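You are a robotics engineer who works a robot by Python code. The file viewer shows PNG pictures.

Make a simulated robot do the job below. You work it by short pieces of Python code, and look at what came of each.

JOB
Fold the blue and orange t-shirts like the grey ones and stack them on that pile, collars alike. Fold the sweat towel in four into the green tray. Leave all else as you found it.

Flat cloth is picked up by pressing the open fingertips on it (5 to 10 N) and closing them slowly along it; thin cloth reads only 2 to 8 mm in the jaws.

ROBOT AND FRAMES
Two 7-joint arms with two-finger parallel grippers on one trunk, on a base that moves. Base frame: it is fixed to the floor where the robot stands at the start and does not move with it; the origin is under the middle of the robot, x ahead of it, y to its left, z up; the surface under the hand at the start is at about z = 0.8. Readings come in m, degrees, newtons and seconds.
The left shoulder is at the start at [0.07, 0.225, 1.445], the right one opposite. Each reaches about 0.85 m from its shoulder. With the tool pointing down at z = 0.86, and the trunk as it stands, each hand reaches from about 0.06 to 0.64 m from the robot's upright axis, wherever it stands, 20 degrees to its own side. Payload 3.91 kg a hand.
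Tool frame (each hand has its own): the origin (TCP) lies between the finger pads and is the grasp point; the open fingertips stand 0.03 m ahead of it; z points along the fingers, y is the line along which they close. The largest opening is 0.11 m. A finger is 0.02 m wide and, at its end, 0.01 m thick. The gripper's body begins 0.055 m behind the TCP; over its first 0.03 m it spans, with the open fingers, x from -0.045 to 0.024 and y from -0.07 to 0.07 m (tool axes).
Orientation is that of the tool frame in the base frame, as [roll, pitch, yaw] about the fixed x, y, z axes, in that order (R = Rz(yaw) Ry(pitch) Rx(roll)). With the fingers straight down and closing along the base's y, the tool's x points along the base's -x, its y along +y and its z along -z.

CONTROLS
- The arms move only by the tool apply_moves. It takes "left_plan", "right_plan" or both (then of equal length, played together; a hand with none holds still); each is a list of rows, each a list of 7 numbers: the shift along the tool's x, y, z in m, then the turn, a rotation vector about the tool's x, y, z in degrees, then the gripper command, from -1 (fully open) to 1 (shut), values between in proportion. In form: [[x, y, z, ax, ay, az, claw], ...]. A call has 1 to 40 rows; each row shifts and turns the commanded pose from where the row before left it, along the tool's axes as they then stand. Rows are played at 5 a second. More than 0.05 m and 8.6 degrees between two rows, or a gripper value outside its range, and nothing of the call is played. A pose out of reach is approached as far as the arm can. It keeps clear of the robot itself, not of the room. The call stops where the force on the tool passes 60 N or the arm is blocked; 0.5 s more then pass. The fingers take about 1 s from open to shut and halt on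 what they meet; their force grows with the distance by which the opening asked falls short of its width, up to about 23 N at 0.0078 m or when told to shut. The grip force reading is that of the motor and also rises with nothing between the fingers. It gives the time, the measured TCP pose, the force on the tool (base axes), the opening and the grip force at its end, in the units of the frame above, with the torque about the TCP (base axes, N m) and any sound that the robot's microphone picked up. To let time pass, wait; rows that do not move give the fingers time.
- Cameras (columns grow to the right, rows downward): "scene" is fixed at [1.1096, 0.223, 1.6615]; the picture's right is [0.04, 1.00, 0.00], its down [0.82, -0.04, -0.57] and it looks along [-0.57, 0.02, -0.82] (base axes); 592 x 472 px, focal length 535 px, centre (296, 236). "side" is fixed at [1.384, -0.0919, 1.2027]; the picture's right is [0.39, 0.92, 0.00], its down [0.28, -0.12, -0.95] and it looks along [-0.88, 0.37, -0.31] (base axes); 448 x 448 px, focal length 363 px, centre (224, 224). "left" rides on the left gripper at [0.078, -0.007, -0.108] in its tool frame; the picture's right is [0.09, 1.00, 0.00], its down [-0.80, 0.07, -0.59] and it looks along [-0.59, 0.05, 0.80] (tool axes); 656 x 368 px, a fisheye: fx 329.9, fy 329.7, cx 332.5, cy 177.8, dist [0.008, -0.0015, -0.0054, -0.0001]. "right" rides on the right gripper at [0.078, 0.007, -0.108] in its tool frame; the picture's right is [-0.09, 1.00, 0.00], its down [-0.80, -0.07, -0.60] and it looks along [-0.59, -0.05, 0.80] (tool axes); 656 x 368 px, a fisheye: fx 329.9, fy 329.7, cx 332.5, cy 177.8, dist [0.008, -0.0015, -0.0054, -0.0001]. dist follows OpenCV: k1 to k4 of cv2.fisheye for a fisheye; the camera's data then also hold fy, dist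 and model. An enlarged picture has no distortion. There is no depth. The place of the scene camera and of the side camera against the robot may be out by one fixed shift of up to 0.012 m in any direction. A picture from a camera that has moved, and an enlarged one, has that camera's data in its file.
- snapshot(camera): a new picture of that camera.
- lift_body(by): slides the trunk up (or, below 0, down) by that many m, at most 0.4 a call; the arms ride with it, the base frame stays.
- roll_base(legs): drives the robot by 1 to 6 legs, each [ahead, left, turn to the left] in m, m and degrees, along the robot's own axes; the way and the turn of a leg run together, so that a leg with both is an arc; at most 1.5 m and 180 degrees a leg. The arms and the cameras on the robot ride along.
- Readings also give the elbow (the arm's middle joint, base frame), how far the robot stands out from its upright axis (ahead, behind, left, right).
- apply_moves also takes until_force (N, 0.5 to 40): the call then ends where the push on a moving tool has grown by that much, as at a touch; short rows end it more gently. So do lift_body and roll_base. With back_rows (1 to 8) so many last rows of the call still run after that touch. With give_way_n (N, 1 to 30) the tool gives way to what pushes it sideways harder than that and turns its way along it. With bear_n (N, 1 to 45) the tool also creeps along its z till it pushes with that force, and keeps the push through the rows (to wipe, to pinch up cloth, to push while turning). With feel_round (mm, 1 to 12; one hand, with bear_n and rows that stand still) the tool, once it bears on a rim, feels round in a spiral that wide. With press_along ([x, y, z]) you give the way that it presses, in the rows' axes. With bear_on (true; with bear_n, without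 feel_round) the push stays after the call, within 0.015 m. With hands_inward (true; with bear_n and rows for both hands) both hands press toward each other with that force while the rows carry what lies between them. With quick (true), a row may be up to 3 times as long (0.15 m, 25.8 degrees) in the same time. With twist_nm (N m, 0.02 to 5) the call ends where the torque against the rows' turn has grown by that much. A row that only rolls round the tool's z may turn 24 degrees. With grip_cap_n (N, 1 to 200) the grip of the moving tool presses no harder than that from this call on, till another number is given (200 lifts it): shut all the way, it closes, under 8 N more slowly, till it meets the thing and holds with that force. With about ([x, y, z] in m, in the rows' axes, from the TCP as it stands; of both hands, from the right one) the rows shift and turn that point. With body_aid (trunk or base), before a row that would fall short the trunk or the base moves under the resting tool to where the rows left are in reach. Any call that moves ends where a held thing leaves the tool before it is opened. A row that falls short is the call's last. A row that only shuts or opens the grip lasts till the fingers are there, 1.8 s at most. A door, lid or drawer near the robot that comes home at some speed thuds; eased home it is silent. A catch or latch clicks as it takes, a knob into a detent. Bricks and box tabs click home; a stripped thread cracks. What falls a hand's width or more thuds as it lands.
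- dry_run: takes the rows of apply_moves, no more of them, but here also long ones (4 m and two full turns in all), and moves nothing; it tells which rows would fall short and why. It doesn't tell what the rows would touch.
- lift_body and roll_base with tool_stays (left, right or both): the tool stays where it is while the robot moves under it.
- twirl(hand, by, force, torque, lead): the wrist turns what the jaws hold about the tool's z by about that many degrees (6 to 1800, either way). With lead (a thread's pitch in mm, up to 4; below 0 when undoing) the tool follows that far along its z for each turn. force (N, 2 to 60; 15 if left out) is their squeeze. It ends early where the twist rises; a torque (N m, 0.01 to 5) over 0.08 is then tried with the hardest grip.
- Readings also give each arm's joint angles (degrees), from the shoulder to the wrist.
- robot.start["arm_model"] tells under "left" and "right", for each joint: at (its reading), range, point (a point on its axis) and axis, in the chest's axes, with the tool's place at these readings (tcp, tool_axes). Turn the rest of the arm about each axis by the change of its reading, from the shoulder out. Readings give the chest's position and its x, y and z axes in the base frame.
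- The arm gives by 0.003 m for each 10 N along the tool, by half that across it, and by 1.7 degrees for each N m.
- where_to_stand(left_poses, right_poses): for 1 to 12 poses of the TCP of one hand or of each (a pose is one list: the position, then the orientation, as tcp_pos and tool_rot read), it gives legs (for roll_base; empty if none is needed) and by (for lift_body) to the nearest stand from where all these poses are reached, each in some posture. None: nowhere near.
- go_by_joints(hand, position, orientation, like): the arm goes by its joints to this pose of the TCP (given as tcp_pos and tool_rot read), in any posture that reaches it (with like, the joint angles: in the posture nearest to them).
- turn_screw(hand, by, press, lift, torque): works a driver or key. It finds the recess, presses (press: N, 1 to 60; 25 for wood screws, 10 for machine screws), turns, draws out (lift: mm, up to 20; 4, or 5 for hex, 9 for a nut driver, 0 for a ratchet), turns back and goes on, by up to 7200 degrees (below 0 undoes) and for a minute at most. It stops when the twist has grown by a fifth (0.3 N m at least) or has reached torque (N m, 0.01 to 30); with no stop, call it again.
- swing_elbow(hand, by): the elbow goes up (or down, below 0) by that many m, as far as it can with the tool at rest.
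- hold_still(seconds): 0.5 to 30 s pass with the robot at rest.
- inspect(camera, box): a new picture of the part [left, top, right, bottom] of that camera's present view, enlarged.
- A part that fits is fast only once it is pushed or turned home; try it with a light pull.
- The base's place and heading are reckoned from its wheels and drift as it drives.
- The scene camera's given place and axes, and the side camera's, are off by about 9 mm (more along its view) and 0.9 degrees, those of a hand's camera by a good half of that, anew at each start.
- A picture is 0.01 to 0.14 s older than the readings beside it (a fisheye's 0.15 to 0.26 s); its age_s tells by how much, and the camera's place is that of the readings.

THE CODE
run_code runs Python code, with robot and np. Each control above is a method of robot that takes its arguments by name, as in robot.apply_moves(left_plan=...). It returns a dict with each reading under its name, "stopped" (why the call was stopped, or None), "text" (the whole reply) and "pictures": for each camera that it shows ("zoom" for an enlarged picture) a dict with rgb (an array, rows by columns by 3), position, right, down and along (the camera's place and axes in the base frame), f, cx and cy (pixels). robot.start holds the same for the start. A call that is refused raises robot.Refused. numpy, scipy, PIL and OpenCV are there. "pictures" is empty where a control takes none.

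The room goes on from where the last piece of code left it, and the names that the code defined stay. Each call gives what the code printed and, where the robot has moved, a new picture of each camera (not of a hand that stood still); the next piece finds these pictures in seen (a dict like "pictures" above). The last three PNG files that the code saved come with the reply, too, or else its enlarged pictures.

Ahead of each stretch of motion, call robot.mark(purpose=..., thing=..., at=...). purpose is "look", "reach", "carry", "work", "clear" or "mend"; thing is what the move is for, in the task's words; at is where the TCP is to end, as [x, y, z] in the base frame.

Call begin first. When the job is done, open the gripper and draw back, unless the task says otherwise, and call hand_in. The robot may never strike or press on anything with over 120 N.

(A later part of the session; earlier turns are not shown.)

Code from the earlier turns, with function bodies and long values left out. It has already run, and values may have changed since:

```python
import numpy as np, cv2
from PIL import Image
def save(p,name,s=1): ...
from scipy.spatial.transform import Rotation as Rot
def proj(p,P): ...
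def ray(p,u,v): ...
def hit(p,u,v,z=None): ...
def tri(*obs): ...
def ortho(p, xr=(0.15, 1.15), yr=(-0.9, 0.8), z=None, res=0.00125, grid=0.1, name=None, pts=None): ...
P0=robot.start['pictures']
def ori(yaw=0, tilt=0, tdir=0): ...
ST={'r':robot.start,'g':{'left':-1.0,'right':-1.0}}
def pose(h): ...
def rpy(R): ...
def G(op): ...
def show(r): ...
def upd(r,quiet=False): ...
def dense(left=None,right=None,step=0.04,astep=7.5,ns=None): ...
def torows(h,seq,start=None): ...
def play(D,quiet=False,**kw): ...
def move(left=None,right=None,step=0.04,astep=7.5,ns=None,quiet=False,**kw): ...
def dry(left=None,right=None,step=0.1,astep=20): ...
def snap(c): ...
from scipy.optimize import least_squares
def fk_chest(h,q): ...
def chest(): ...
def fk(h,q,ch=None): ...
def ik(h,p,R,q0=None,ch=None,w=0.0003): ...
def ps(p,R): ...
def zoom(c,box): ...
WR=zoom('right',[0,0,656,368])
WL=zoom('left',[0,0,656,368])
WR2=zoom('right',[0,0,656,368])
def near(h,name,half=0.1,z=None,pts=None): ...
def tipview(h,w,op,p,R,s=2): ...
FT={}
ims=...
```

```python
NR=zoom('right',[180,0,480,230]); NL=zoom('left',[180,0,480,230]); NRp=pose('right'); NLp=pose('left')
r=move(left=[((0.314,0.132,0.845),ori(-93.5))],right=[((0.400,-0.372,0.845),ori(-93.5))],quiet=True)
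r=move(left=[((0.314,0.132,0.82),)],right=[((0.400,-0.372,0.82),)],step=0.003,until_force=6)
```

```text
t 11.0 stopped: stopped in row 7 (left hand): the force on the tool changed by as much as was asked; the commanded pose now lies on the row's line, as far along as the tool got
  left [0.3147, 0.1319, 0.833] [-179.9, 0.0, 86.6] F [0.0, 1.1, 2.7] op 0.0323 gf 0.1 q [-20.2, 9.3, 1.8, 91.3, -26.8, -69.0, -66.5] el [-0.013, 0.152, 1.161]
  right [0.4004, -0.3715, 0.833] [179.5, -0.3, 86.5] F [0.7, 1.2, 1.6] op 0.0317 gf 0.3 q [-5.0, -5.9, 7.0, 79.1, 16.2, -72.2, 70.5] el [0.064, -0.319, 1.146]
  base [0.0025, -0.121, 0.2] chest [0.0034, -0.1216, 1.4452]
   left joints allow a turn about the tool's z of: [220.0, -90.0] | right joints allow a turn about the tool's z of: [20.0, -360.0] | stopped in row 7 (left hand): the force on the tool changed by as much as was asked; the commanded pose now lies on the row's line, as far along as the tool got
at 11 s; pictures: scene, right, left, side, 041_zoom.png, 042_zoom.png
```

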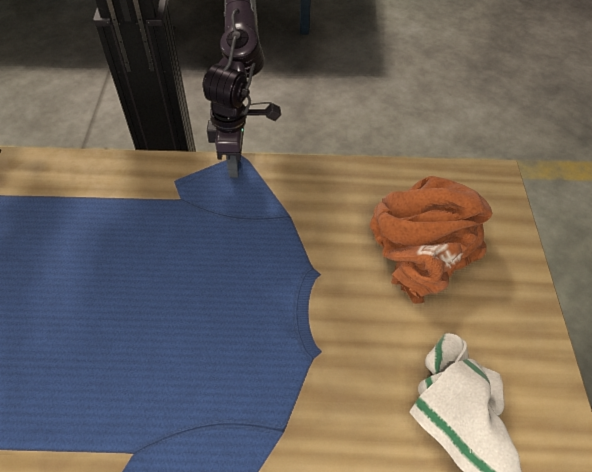

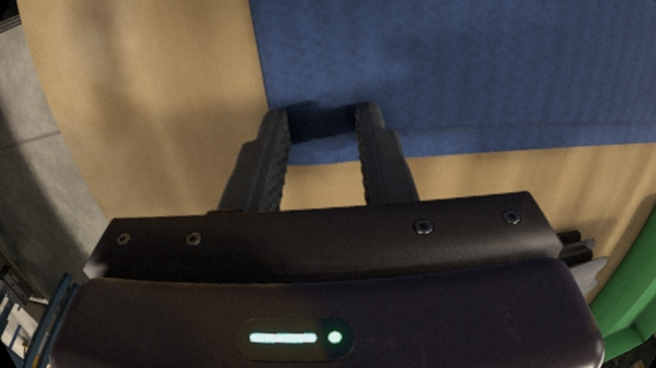

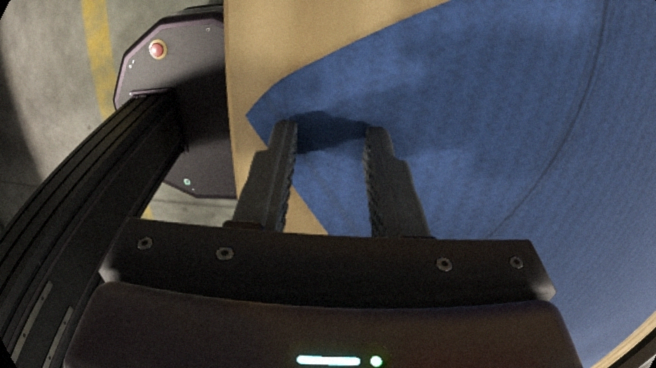

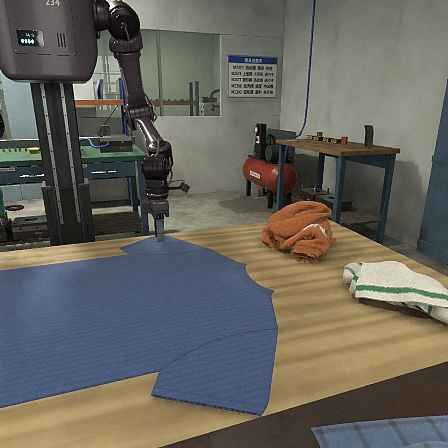

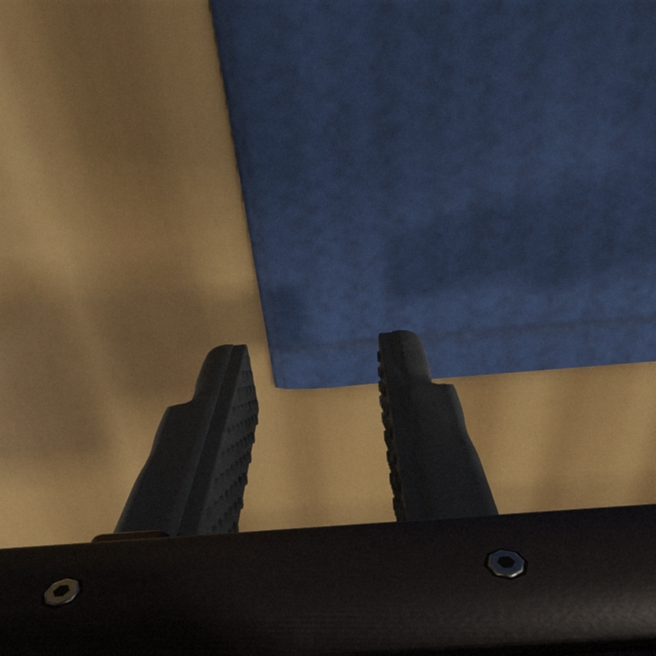

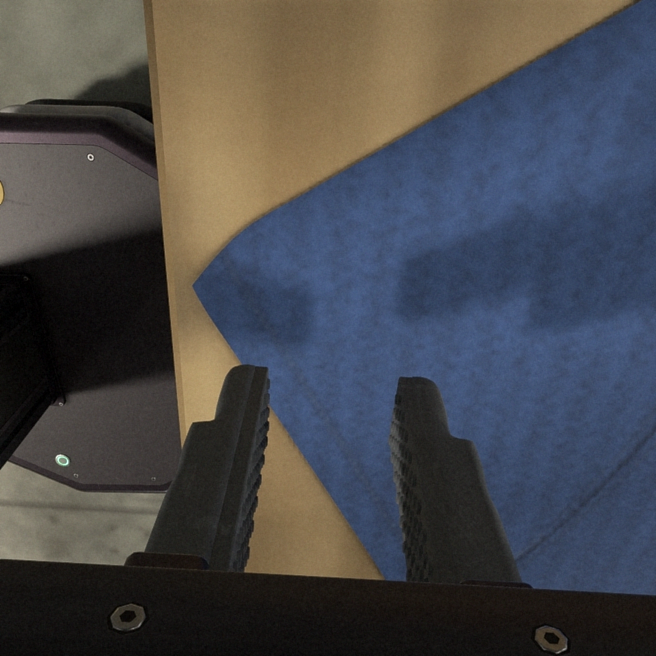

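```python
def pinch(hs,force=7,n=8,hold=3):
    pl={}
    for h in hs:
        g0=ST['g'][h]
        pl[h+'_plan']=[[0,0,0,0,0,0,g0]]*hold+[[0,0,0,0,0,0,float(g0+(1-g0)*(k+1)/n)] for k in range(n)]+[[0,0,0,0,0,0,1.0]]*2
    r=robot.apply_moves(**pl,bear_n=force)
    for h in hs: ST['g'][h]=1.0
    return upd(r)
robot.mark(purpose='work',thing='pinch blue t-shirt at near hem corner and sleeve',at=[0.400,-0.372,0.832])
r=pinch(['left','right'])
a=zoom('right',[230,20,430,220]);b=zoom('left',[230,20,430,220])
def lit(a,g=0.7): return np.clip((a/255.)**g*255,0,255).astype(np.uint8)
Image.fromarray(lit(np.hstack([a['rgb'],b['rgb']]))).save('a.png')
```

```text
t 14.5 stopped: None
  left [0.3148, 0.1319, 0.8326] [179.8, 0.1, 86.7] F [-0.9, 1.6, 7.2] op 0.0032 gf 22.5 q [-20.2, 9.3, 1.8, 91.1, -26.9, -68.6, -66.4] el [-0.012, 0.152, 1.161]
  right [0.4015, -0.3717, 0.8324] [179.4, -0.1, 86.7] F [0.4, 1.3, 7.9] op 0.0034 gf 23.5 q [-4.6, -5.8, 6.9, 78.6, 16.3, -71.9, 70.4] el [0.066, -0.319, 1.146]
  base [0.0025, -0.121, 0.2] chest [0.0022, -0.1212, 1.4454]
   left joints allow a turn about the tool's z of: [220.0, -90.0] | right joints allow a turn about the tool's z of: [20.0, -360.0]
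at 15 s; pictures: scene, right, left, side, a.png
```

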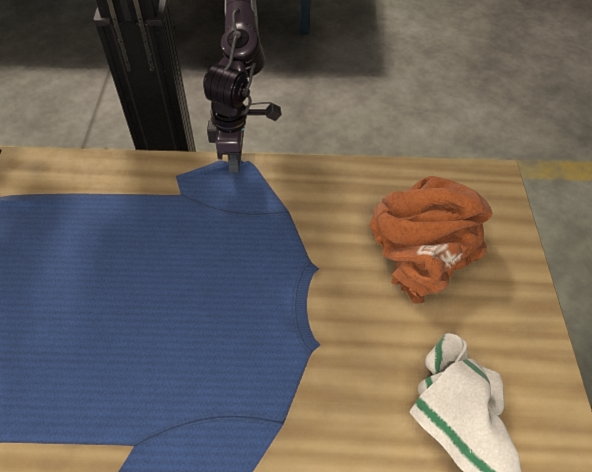

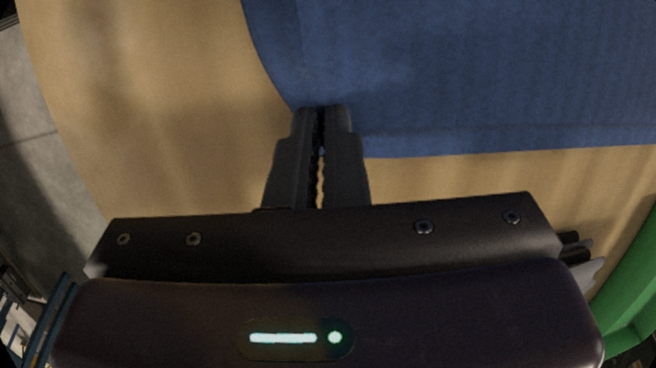

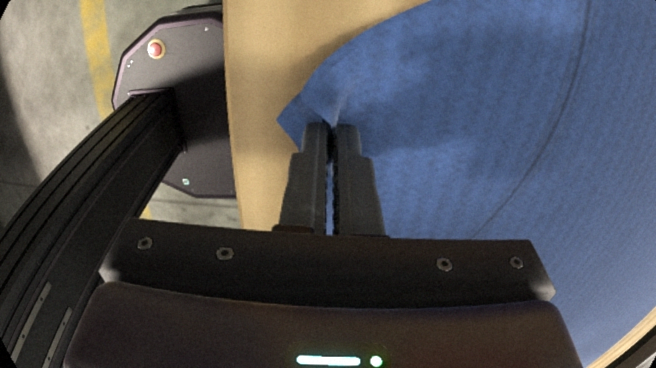

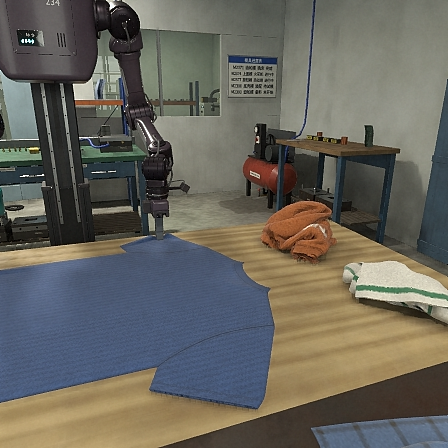

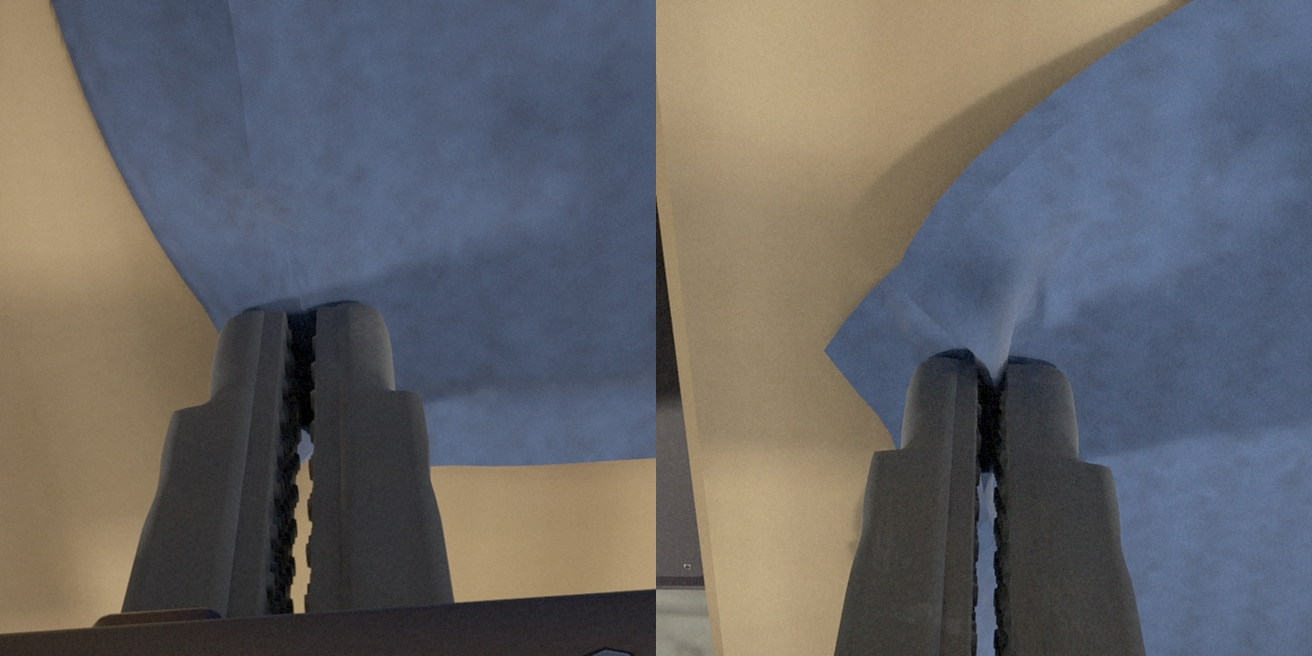

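```python
def camR(p): return np.array([p['right'],p['down'],p['along']]).T
MNT={'left':np.array([0.078,-0.007,-0.108]),'right':np.array([0.078,0.007,-0.108])}
def corr(p,c,Rt=None):
    # c: 6-vector; for hand cameras in tool axes (Rt), else base axes
    Rt=np.eye(3) if Rt is None else Rt
    q=dict(p); q['position']=p['position']+Rt@c[:3]; D=Rot.from_rotvec(Rt@c[3:]).as_matrix()
    for k in('right','down','along'): q[k]=D@p[k]
    return q
S=robot.start
def Rof(r,h): return Rot.from_euler('xyz',r[h+'_tool_rot'],degrees=True).as_matrix()
TC={h:Rof(S,h).T@camR(P0[h]) for h in MNT}
def toolR(p,h): return camR(p)@TC[h].T
views={'r0':(P0['right'],'right',0),'WR':(WR,'right',0),'WL':(WL,'left',0),'sc':(P0['scene'],'scene',0),'sd':(P0['side'],'side',0),'NR':(NR,'right',1),'NL':(NL,'left',1),'WR2':(WR2,'right',1)}
ob={'r0':{'hn':(0.367,-0.401),'sl':(0.342,0.002),'ap':(0.390,0.019),'sh':(0.440,0.241)},
'WR':{'hn':(0.368,-0.383),'hf':(0.862,-0.413)},
'WL':{'tip':(0.2825,0.1465),'sl':(0.358,0.006),'ap':(0.407,0.026),'sh':(0.457,0.248),'hf':(0.885,-0.430),'tc':(0.304,0.75)},
'sc':{'tip':(0.29,0.139),'sl':(0.362,0.0),'ap':(0.412,0.017),'sh':(0.466,0.24),'c1':(0.603,0.292),'c2':(0.755,0.282),'fs':(0.881,0.215),'fa':(0.907,-0.016),'tc':(0.334,0.737)},
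'sd':{'tip':(0.255,0.148),'sl':(0.335,0.014),'ap':(0.392,0.027),'sh':(0.44,0.26),'c1':(0.585,0.312),'c2':(0.741,0.305),'fs':(0.873,0.236),'fa':(0.902,0.0)},
'NR':{'hn':(0.3695,-0.3865)},'NL':{'tip':(0.273,0.141)},'WR2':{'hn':(0.371,-0.388),'hf':(0.863,-0.419)}}
names=sorted({k for o in ob.values() for k in o})
tips=[('right',FT['right'],[(229/1.5,327/1.5,1,-1),(650/1.5,292/1.5,1,1)]),('left',FT['left'],[(297/1.5,399/1.5,1,-1),(714/1.5,430/1.5,1,1)]),
('right',(P0['right'],0.11,np.array(S['right_tcp_pos']),Rof(S,'right')),[((u+450)/3,(v+200)/3,a,b) for u,v,a,b in[(175,158,1,-1),(866,98,1,1),(203,250,-1,-1),(855,197,-1,1)]]),
('left',(P0['left'],0.11,np.array(S['left_tcp_pos']),Rof(S,'left')),[((u+450)/3,(v+200)/3,a,b) for u,v,a,b in[(203,154,1,-1),(881,203,1,1),(214,250,-1,-1),(858,297,-1,1)]])]
sct=[('left',-1,370,143),('left',1,438,141.5),('right',-1,135.5,144.5),('right',1,201,144)]
def unpack(x): return {n:x[6*i:6*i+6] for i,n in enumerate(['left','right','scene','side'])},x[24:27],x[27:29],{n:x[29+2*i:31+2*i] for i,n in enumerate(names)}
def res(x):
    C,od,fg,PT=unpack(x); out=[]
    for n,s in(('left',.6),('right',.6),('scene',1),('side',1)): out+=list(C[n][:3]/(0.008*s))+list(C[n][3:]/(0.012*s))
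    out+=list(od/[0.003,0.003,0.004])+list((fg-[0.0095,0.0006])/0.0005)
    for v,(p,c,b) in views.items():
        q=corr(p,C[c],toolR(p,c) if c in MNT else None)
        for k,xy in ob[v].items():
            u,w=proj(p,[*xy,0.8]); d=ray(q,float(u),float(w)); X=np.r_[PT[k],0.80 if k=='tc' else 0.802]
            if b: X=X+np.array([od[0]-od[2]*(X[1]+0.12),od[1]+od[2]*X[0],0])
            e=X-q['position']; L=np.linalg.norm(e); out+=list(np.cross(d,e)/(0.0008+0.002*L))
    for h,(p,op,tp,R),L in tips:
        q=corr(p,C[h],R)
        for u,w,a,b in L: out+=list(np.cross(ray(q,u,w),tp+R@np.array([a*fg[0],b*(op/2+fg[1]),0.03])-q['position'])/0.0005)
    q=corr(P0['scene'],C['scene'])
    for h,b,u,w in sct: out+=list(np.cross(ray(q,u,w),np.array(S[h+'_tcp_pos'])+Rof(S,h)@np.array([-0.009,b*0.059,0.03])-q['position'])/0.002)
    return np.array(out)
x0=np.r_[np.zeros(27),0.0095,0.0006,np.concatenate([[o[n] for o in ob.values() if n in o][0] for n in names])]
s=least_squares(res,x0,x_scale=0.01); CAL,od,fg,PT=unpack(s.x)
np.set_printoptions(precision=4,suppress=True,linewidth=150)
print(np.sqrt(np.mean(s.fun**2)),np.abs(s.fun).max()); print(CAL,od,fg,PT)
def fix(p,c): return corr(p,CAL[c],toolR(p,c) if c in MNT else None)
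def Z(c,box): return fix(zoom(c,box),c)
def SN(c): return fix(snap(c),c)
```

```text
0.5238430471464016 1.669668478336409
{'left': array([ 0.0018,  0.0008, -0.0023,  0.0013,  0.0095,  0.0068]), 'right': array([-0.006 ,  0.0041, -0.002 , -0.0032, -0.0065, -0.0001]), 'scene': array([-0.004 ,  0.0028,  0.0009,  0.0125,  0.0093,  0.0088]), 'side': array([-0.0131, -0.0032, -0.0019, -0.002 , -0.0043, -0.002 ])} [ 0.     -0.0012 -0.0013] [0.0093 0.0008] {'ap': array([0.3987, 0.024 ]), 'c1': array([0.5883, 0.3018]), 'c2': array([0.7418, 0.2938]), 'fa': array([ 0.8977, -0.0042]), 'fs': array([0.8696, 0.2273]), 'hf': array([ 0.8694, -0.4235]), 'hn': array([ 0.3744, -0.3931]), 'sh': array([0.4498, 0.2482]), 'sl': array([0.3499, 0.007 ]), 'tc': array([0.3013, 0.7529]), 'tip': array([0.2736, 0.1457])}
at 15 s; pictures: none, as the robot has not moved
```

```python
U=np.array([0.998,-0.061,0]); V=np.array([0.061,0.998,0]); ZZ=np.array([0,0,1.])
def tcp_at(tip,R): return np.asarray(tip,float)-R[:,2]*0.03
pl,_=pose('left'); pr,_=pose('right')
rad={'left':0.189,'right':0.073}
FL={'left':np.r_[pl[:2],0.803]+U*(rad['left']+0.002),'right':np.r_[pr[:2],0.803]+U*(rad['right']+0.002)}
def arc(h,th,dr,tilt=0,k=1.0,extra=0.0):
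    R=ori(-93.5,tilt,176.5); t=np.radians(th)
    tip=FL[h]+U*dr-U*rad[h]*np.cos(t)+ZZ*(rad[h]*np.sin(t)*k+extra)
    return (tcp_at(tip,R),R)
seq=[(8,-0.01,0),(18,-0.08,0),(25,-0.15,0),(28,-0.19,0),(50,-0.19,0),(70,-0.19,0),(90,-0.19,0)]
Lp=[arc('left',*s_,k=0.95) for s_ in seq]; Rp=[arc('right',*s_,k=0.95) for s_ in seq]
for a in Lp: print(a[0],ik('left',*a))
dry(left=Lp,right=Rp,step=0.02)
```

```text
[0.3087 0.1323 0.858 ] (array([-22.1,   7.1,   5.1,  96.5, -30. , -72.7, -66.7]), 0.0, 0.0, array([-0.025,  0.141,  1.163]))
[0.2462 0.1361 0.8885] (array([-35. ,   4.7,   9.5, 109.7, -33.3, -72.9, -66.5]), 0.0, 0.0, array([-0.086,  0.13 ,  1.19 ]))
[0.1848 0.1398 0.9089] (array([-47.9,   4.9,  11.5, 118.9, -34.2, -68.6, -65.3]), 0.0, 0.0, array([-0.14 ,  0.132,  1.231]))
[0.1493 0.142  0.9173] (array([-55.8,   6.7,  11.4, 122.8, -32. , -64.4, -65. ]), 0.0, 0.0, array([-0.166,  0.141,  1.262]))
[0.1946 0.1392 0.9705] (array([-46.2, -13.7,  20.9, 130. , -39.1, -80.5, -79. ]), 0.0, 0.0, array([-0.13 ,  0.038,  1.229]))
[0.2513 0.1358 1.0017] (array([-35.6, -15.2,  18.2, 130.3, -29. , -92.5, -88. ]), 0.0, 0.0, array([-0.085,  0.03 ,  1.198]))
[0.3158 0.1318 1.0126] (array([-22.6, -11.4,  15.5, 123.6, -25.7, -99.8, -86.7]), 0.0, 0.0, array([-0.027,  0.048,  1.166]))
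every row is in reach
at 15 s; pictures: scene, side
```

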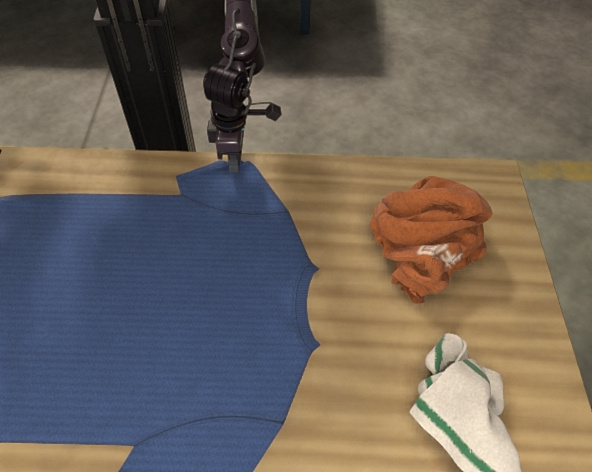

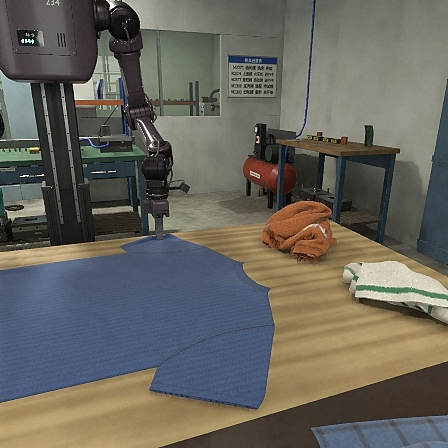

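```python
robot.mark(purpose='work',thing='fold near side of blue t-shirt',at=[0.316,0.132,1.01])
r=move(left=Lp,right=Rp,step=0.02)
sc=SN('scene'); ortho(sc,xr=(0.2,1.0),yr=(-0.5,0.5),res=0.001,name='a.png')
w=Z('right',[0,0,656,368]); ortho(w,xr=(0.2,1.0),yr=(-0.6,0.0),res=0.001,name='b.png')
```

```text
t 23.1 stopped: None
  left [0.3155, 0.1313, 1.0088] [180.0, 0.1, 86.2] F [-1.1, 1.1, 1.4] op 0.0032 gf 23.1 q [51.2, 66.7, -84.2, 120.2, -70.0, -27.7, 44.0] el [0.1789, 0.371, 1.362]
  right [0.2862, -0.3638, 0.8984] [-179.9, 0.0, 86.2] F [-0.8, 0.8, 0.5] op 0.0034 gf 22.8 q [-30.0, -4.4, 2.5, 109.3, 13.1, -78.9, 76.6] el [-0.062, -0.325, 1.177]
  base [0.0025, -0.121, 0.2] chest [0.0038, -0.1207, 1.4457]
   left joints allow a turn about the tool's z of: [220.0, -130.0] | right joints allow a turn about the tool's z of: [50.0, -360.0]
at 24 s; pictures: scene, right, left, side, a.png, b.png
```

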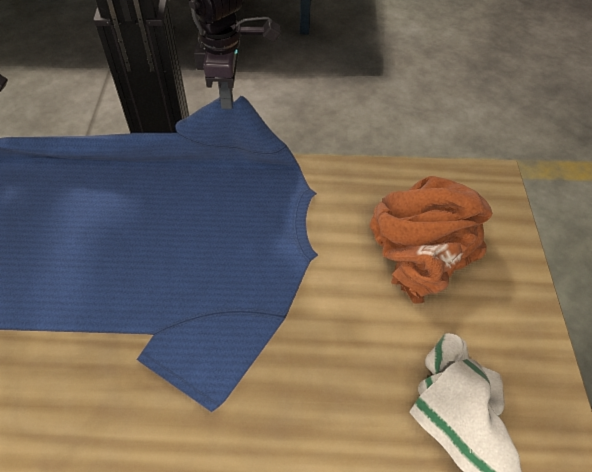

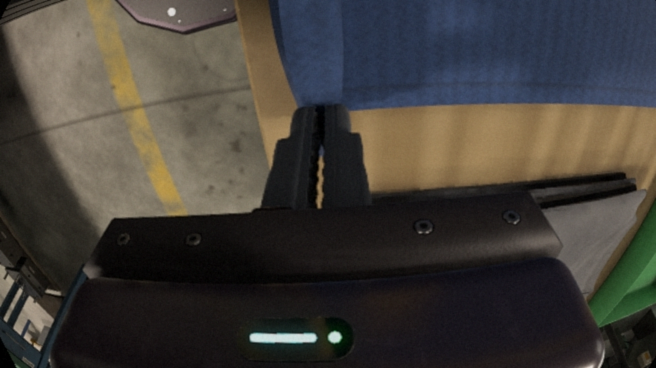

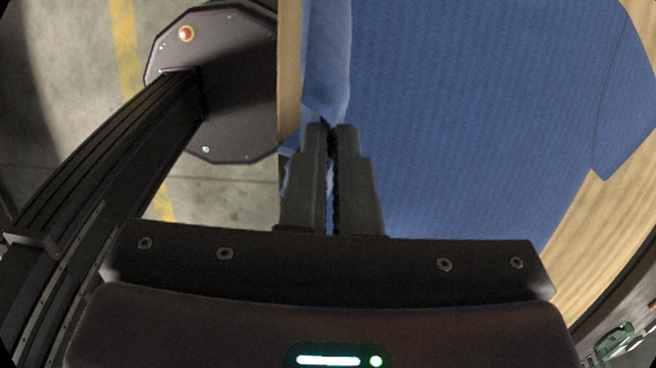

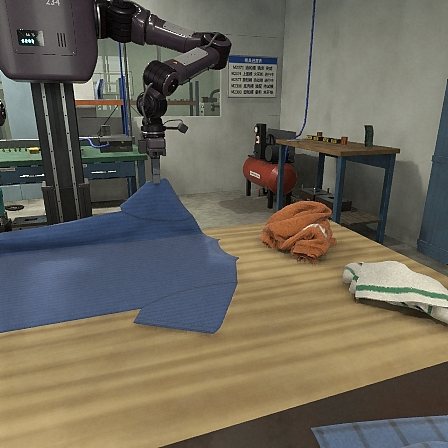

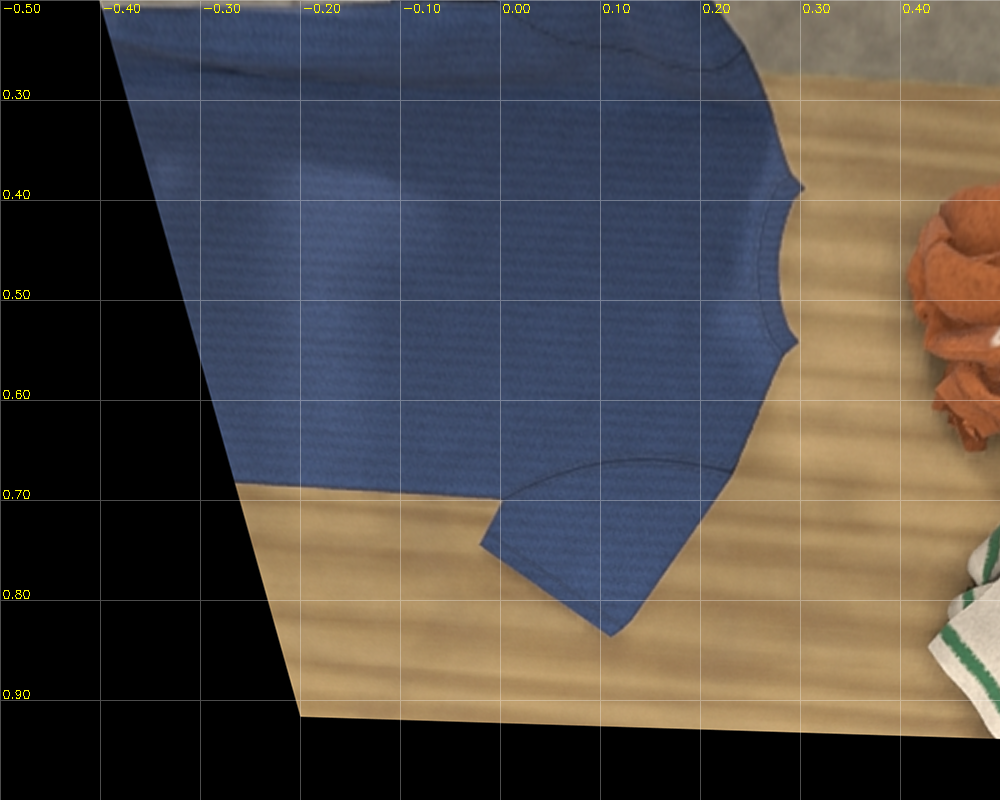

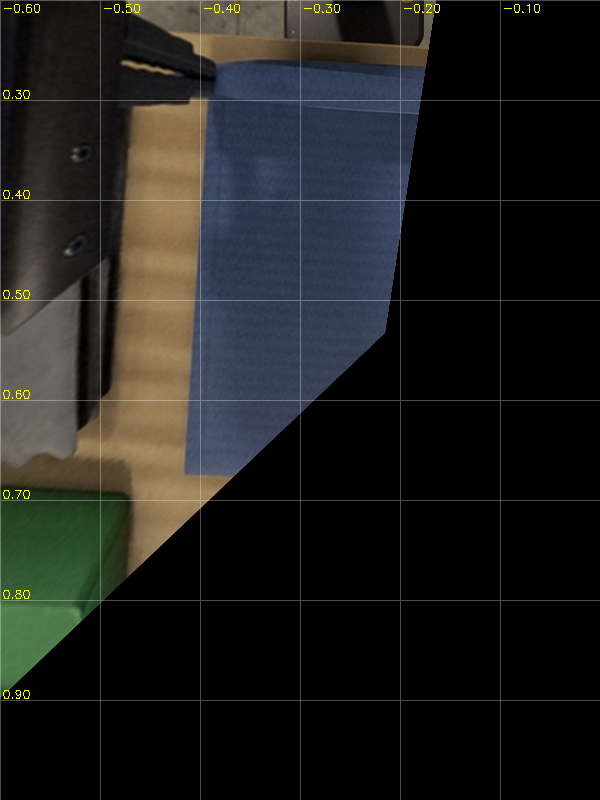

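```python
robot.mark(purpose='work',thing='fold near side of blue t-shirt',at=[0.51,0.12,0.84])
seq=[(110,-0.184,4),(130,-0.184,10)]
r=move(left=[arc('left',*s_,k=0.9) for s_ in seq],right=[arc('right',*s_,k=0.9) for s_ in seq],step=0.025,quiet=True)
r=upd(robot.lift_body(by=-0.15,tool_stays='both'))
seq=[(150,-0.184,20),(165,-0.186,26),(178,-0.19,30)]
Lp=[arc('left',*s_,k=0.85,extra=0.012) for s_ in seq]; Rp=[arc('right',*s_,k=0.85,extra=0.012) for s_ in seq]
print(Lp[-1][0],Rp[-1][0])
d=dry(left=Lp,right=Rp,step=0.02,astep=7)
```

```text
t 28.7 stopped: None
  left [0.4492, 0.1243, 0.9626] [-170.1, 0.1, 86.7] F [-0.4, 0.6, 0.6] op 0.0029 gf 22.8 q [89.8, 47.6, -103.4, 96.1, -83.4, 5.3, 44.7] el [0.287, 0.311, 1.293]
  right [0.3445, -0.3691, 0.8829] [-170.0, 0.1, 86.5] F [-0.2, 1.2, -0.7] op 0.0032 gf 23.2 q [-13.2, 4.7, -0.8, 117.4, 12.6, -114.5, 83.0] el [0.022, -0.371, 1.002]
  base [0.0025, -0.121, 0.2] chest [0.0049, -0.1213, 1.2979]
[0.5193 0.1194 0.8466] [ 0.3745 -0.3701  0.8431]
left hand would fall short: row 9 (row 9: joint 3 at its end (1 is at the shoulder); short by 0.019 m and 2.0 degrees; another posture of the arm reaches the last pose; with body_aid the robot looks for a place from which the rows are in reach)
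right hand would fall short: row 1, 2, 3, 4, 5, 6, 7, 8, 9 (row 1: joint 6 at its end (1 is at the shoulder); short by 0.004 m and 2.0 degrees; another posture of the arm reaches the last pose; with body_aid the robot looks for a place from which the rows are in reach)
at 29 s; pictures: scene, right, left, side
```

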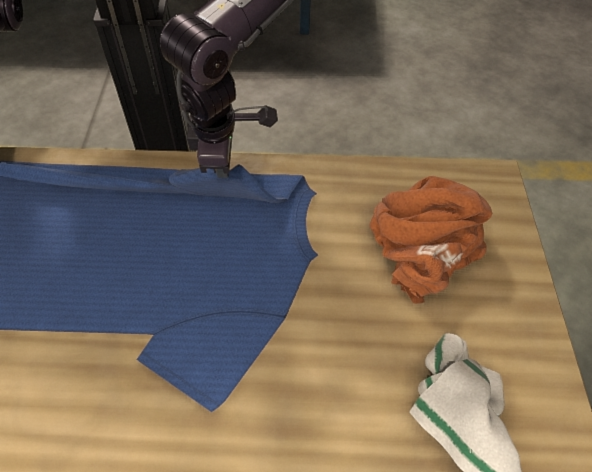

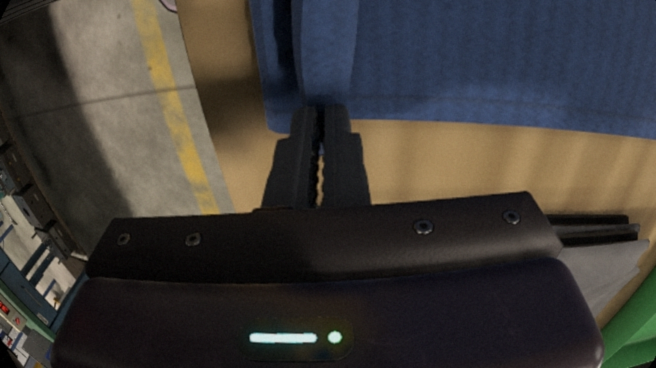

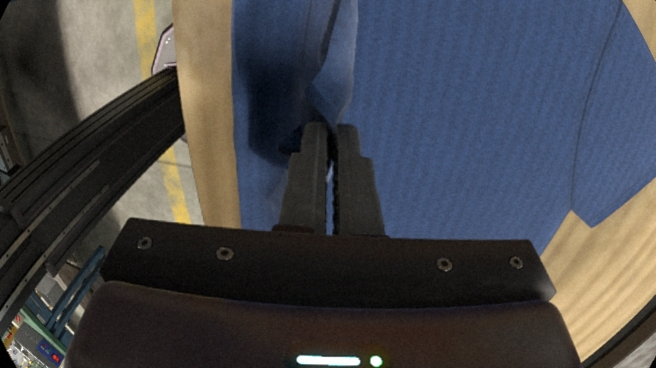

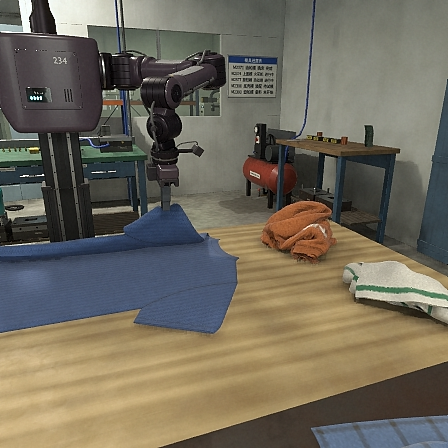

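```python
sc=SN('scene'); ortho(sc,xr=(0.2,0.9),yr=(-0.5,0.4),res=0.001,name='a.png')
seq=[(150,-0.184),(165,-0.186),(178,-0.19)]
Lp=[arc('left',*s_,t,k=0.85,extra=0.012) for s_,t in zip(seq,(13,16,18))]; Rp=[arc('right',*s_,t,k=0.85,extra=0.012) for s_,t in zip(seq,(11,13,15))]
d=dry(left=Lp,right=Rp,step=0.02,astep=7)
```

```text
every row is in reach
at 29 s; pictures: scene, side, a.png
```

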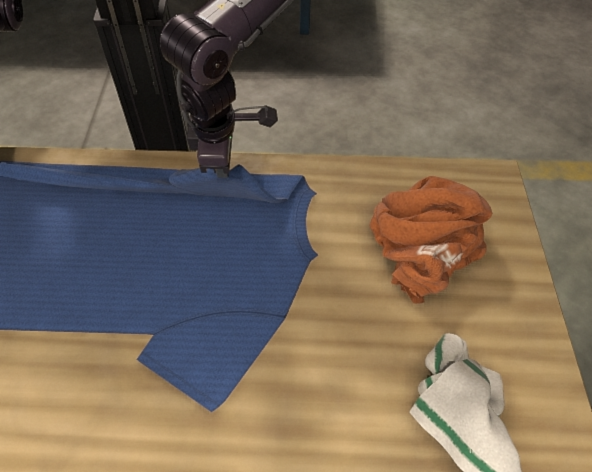

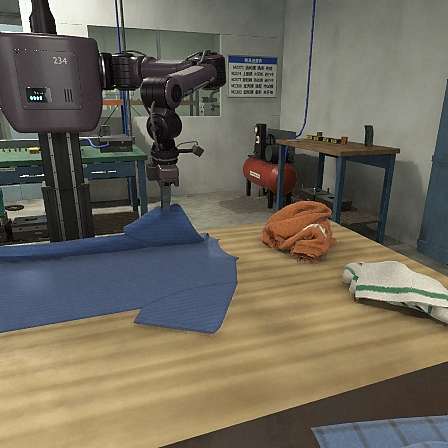

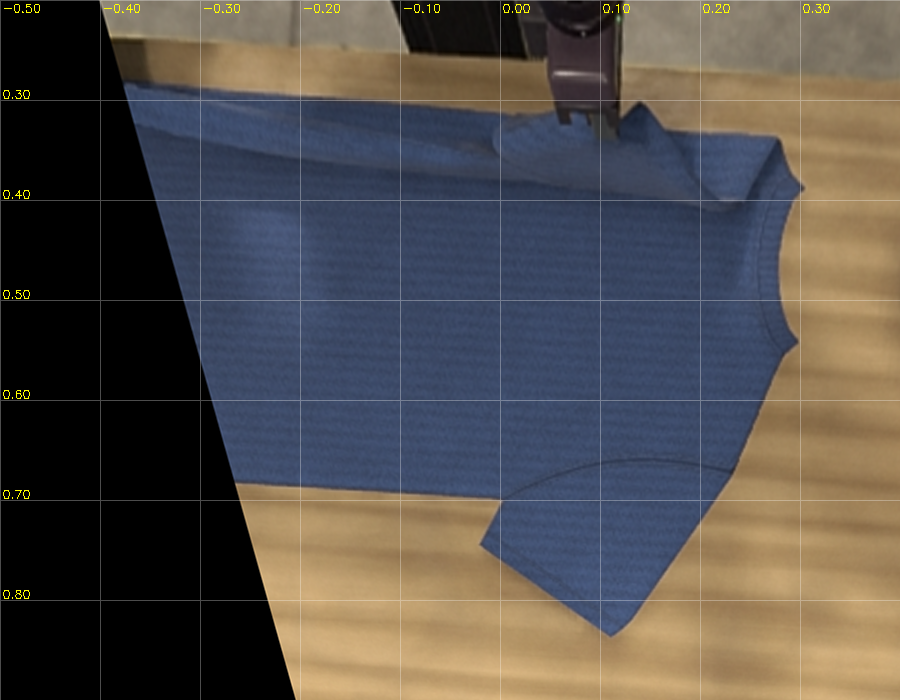

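```python
seq=[(150,-0.188),(165,-0.194),(176,-0.2)]
Lp=[arc('left',*s_,t,k=0.85,extra=0.008) for s_,t in zip(seq,(13,16,18))]
seq=[(150,-0.184),(165,-0.186),(176,-0.19)]
Rp=[arc('right',*s_,t,k=0.85,extra=0.010) for s_,t in zip(seq,(11,13,15))]
r=move(left=Lp,right=Rp,step=0.02)
sc=SN('scene'); ortho(sc,xr=(0.2,0.9),yr=(-0.5,0.4),res=0.001,name='a.png',z=0.808)
w=Z('right',[0,0,656,368]); ortho(w,xr=(0.2,0.7),yr=(-0.5,-0.1),res=0.0007,name='b.png',z=0.808)
```

```text
t 31.7 stopped: None
  left [0.5027, 0.1208, 0.8514] [-162.0, -0.1, 86.1] F [-1.2, 0.9, 0.2] op 0.0029 gf 22.9 q [83.6, 24.0, -121.7, 59.4, -72.3, 21.5, 32.2] el [0.349, 0.209, 1.254]
  right [0.3664, -0.3688, 0.8468] [-164.9, -0.1, 86.5] F [-0.2, 0.6, 0.4] op 0.0032 gf 22.8 q [-6.9, 3.9, -1.0, 105.8, 12.4, -114.1, 82.4] el [0.054, -0.367, 0.996]
  base [0.0025, -0.121, 0.2] chest [0.0055, -0.1217, 1.2953]
   left joints allow a turn about the tool's z of: [220.0, -140.0] | right joints allow a turn about the tool's z of: [100.0, -60.0]
at 32 s; pictures: scene, right, left, side, a.png, b.png
```

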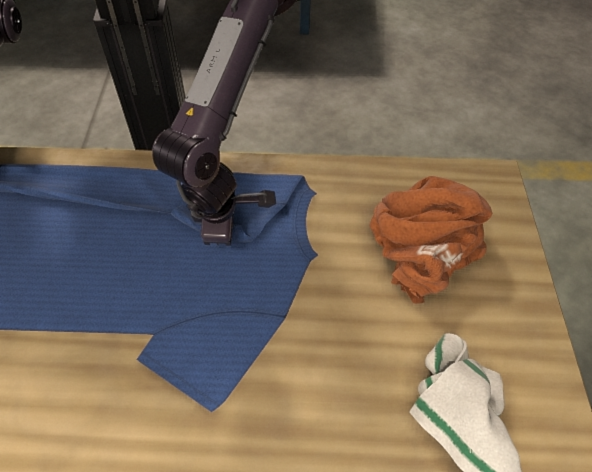

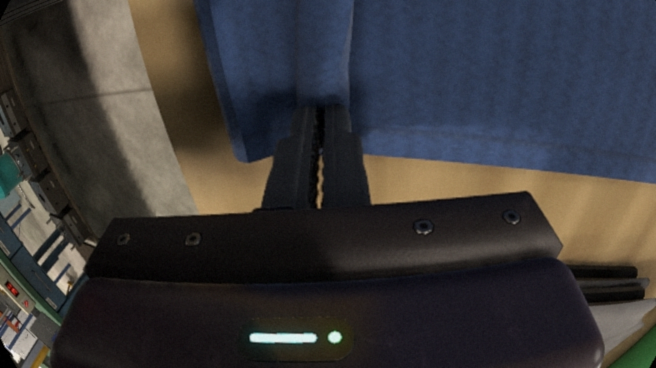

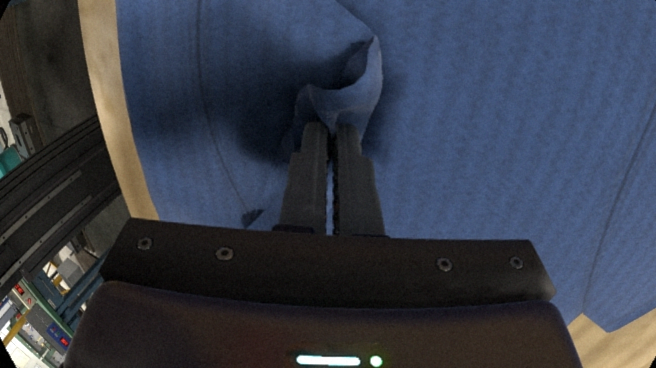

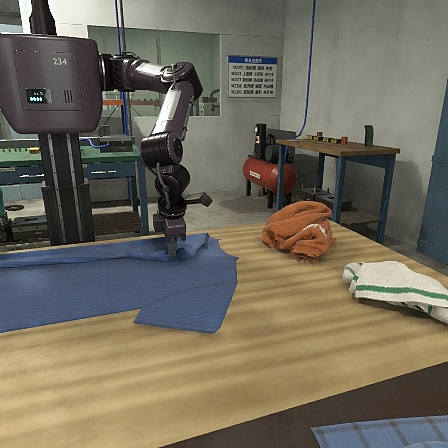

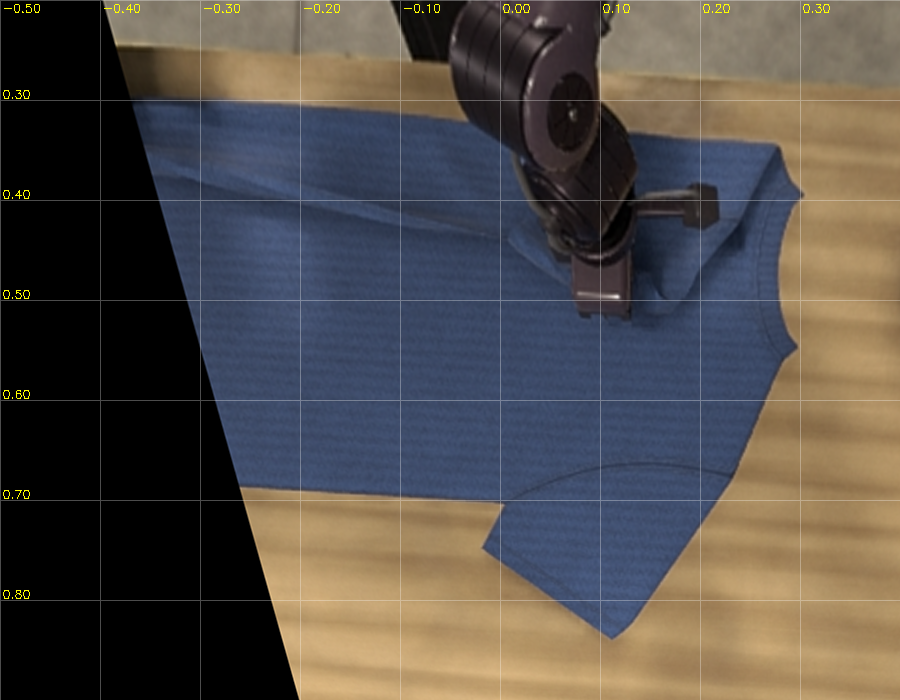

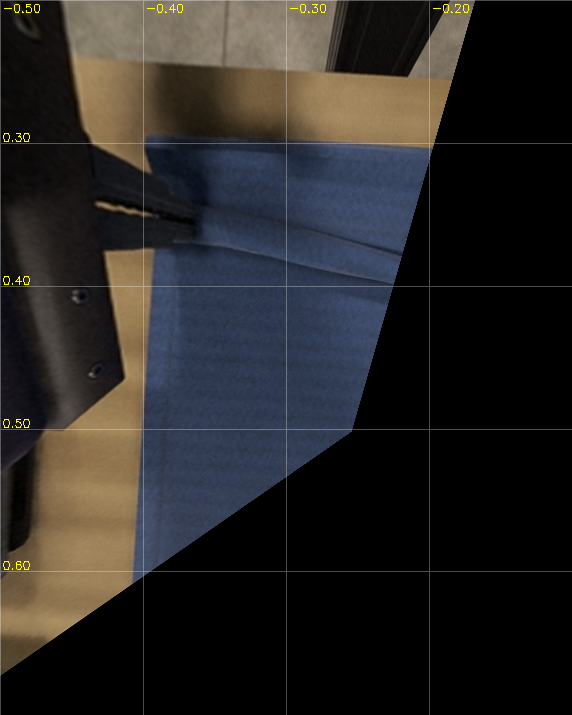

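```python
robot.mark(purpose='clear',thing='near flap of blue t-shirt',at=[0.55,0.12,0.93])
pl,Rl=pose('left'); pr,Rr=pose('right')
Lp=[(pl,None,G(0.03)),(pl+U*0.05,ori(-93.5,8,176.5),G(0.032)),(pl+U*0.08+ZZ*0.08,ori(-93.5),G(0.032))]
Rp=[(pr,None,G(0.03)),(pr+U*0.05,ori(-93.5,8,176.5),G(0.032)),(pr+U*0.1+ZZ*0.08,ori(-93.5),G(0.032))]
r=move(left=Lp,right=Rp,step=0.02,ns=[4,3,3])
sc=SN('scene'); ortho(sc,xr=(0.2,0.9),yr=(-0.5,0.4),res=0.001,name='a.png',z=0.806)
w=Z('right',[0,0,656,368]); ortho(w,xr=(0.2,0.8),yr=(-0.5,-0.1),res=0.0007,name='b.png',z=0.806)
```

```text
t 40.4 stopped: None
  left [0.5821, 0.116, 0.931] [-179.9, -0.2, 86.6] F [-0.9, 0.5, 0.1] op 0.0332 gf 0.1 q [93.5, 30.1, -117.8, 68.4, -66.7, 11.9, 36.7] el [0.339, 0.238, 1.303]
  right [0.4671, -0.3749, 0.9265] [-179.8, -0.2, 86.5] F [-1.1, 1.4, -1.7] op 0.0304 gf 0.1 q [6.5, 4.6, -0.9, 105.7, 12.9, -112.6, 81.9] el [0.124, -0.371, 1.001]
  base [0.0025, -0.121, 0.2] chest [0.0059, -0.1216, 1.2957]
   left joints allow a turn about the tool's z of: [220.0, -140.0] | right joints allow a turn about the tool's z of: [100.0, -60.0]
at 40 s; pictures: scene, right, left, side, a.png, b.png
```

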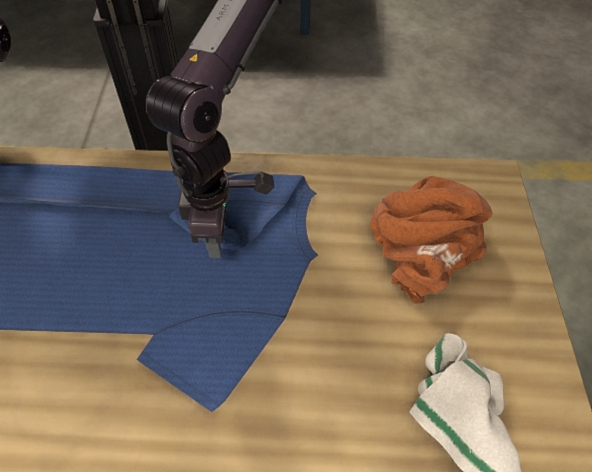

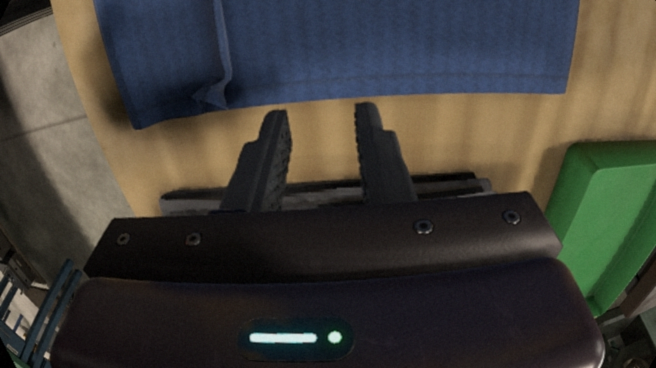

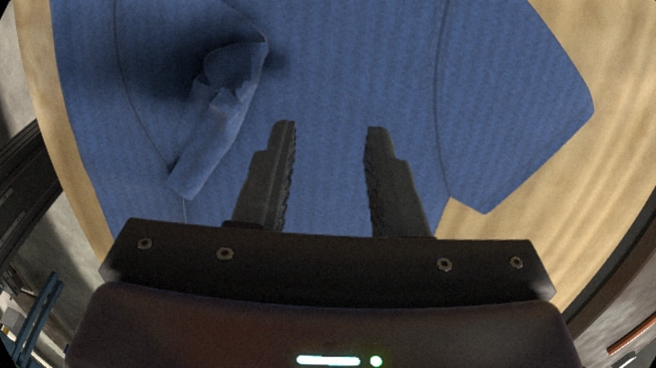

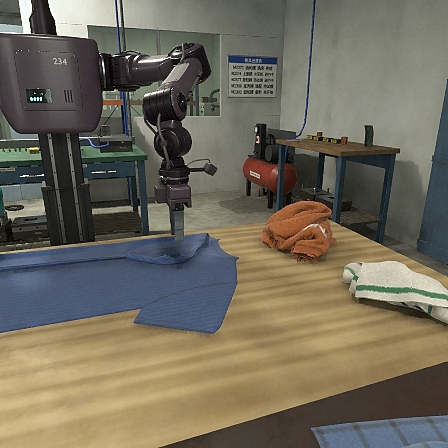

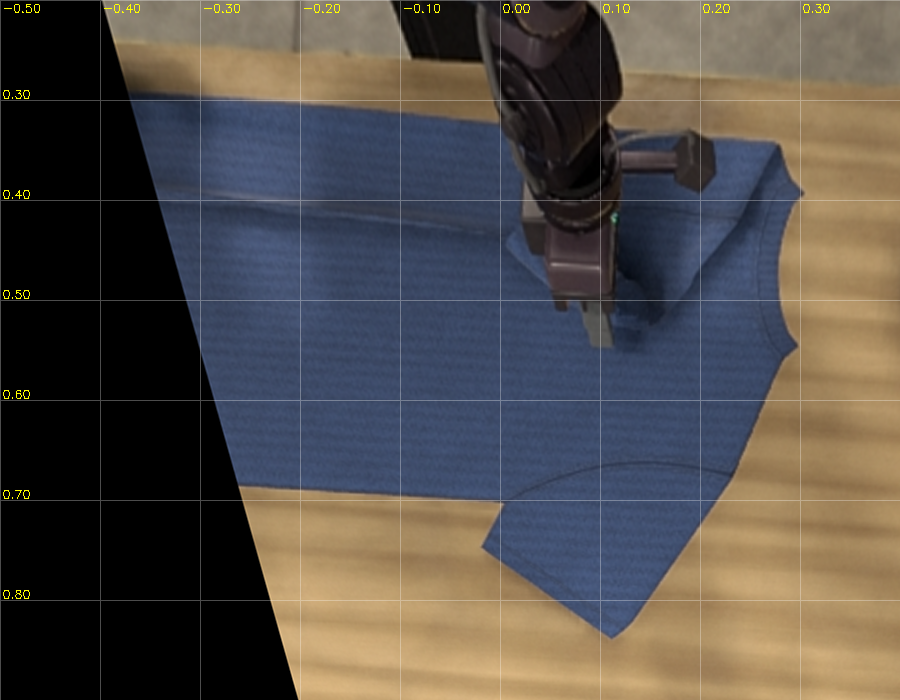

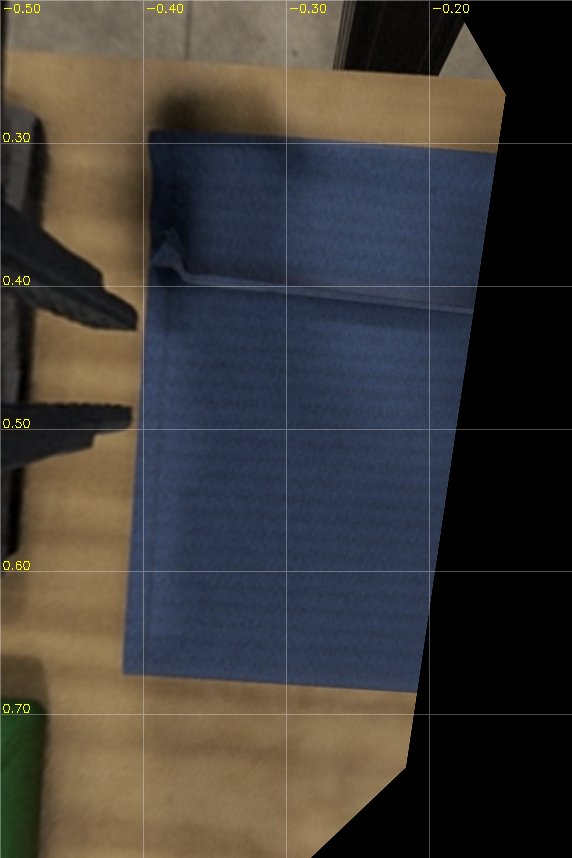

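```python
a=zoom('left',[110,0,330,220]); b=zoom('side',[110,200,250,300]); c=zoom('scene',[150,150,330,300])
Image.fromarray(lit(np.hstack([a['rgb'],cv2.resize(b['rgb'],(656,656))]))).save('a.png'); Image.fromarray(lit(c['rgb'])).save('b.png')
```

```text
at 40 s; pictures: a.png, b.png
```

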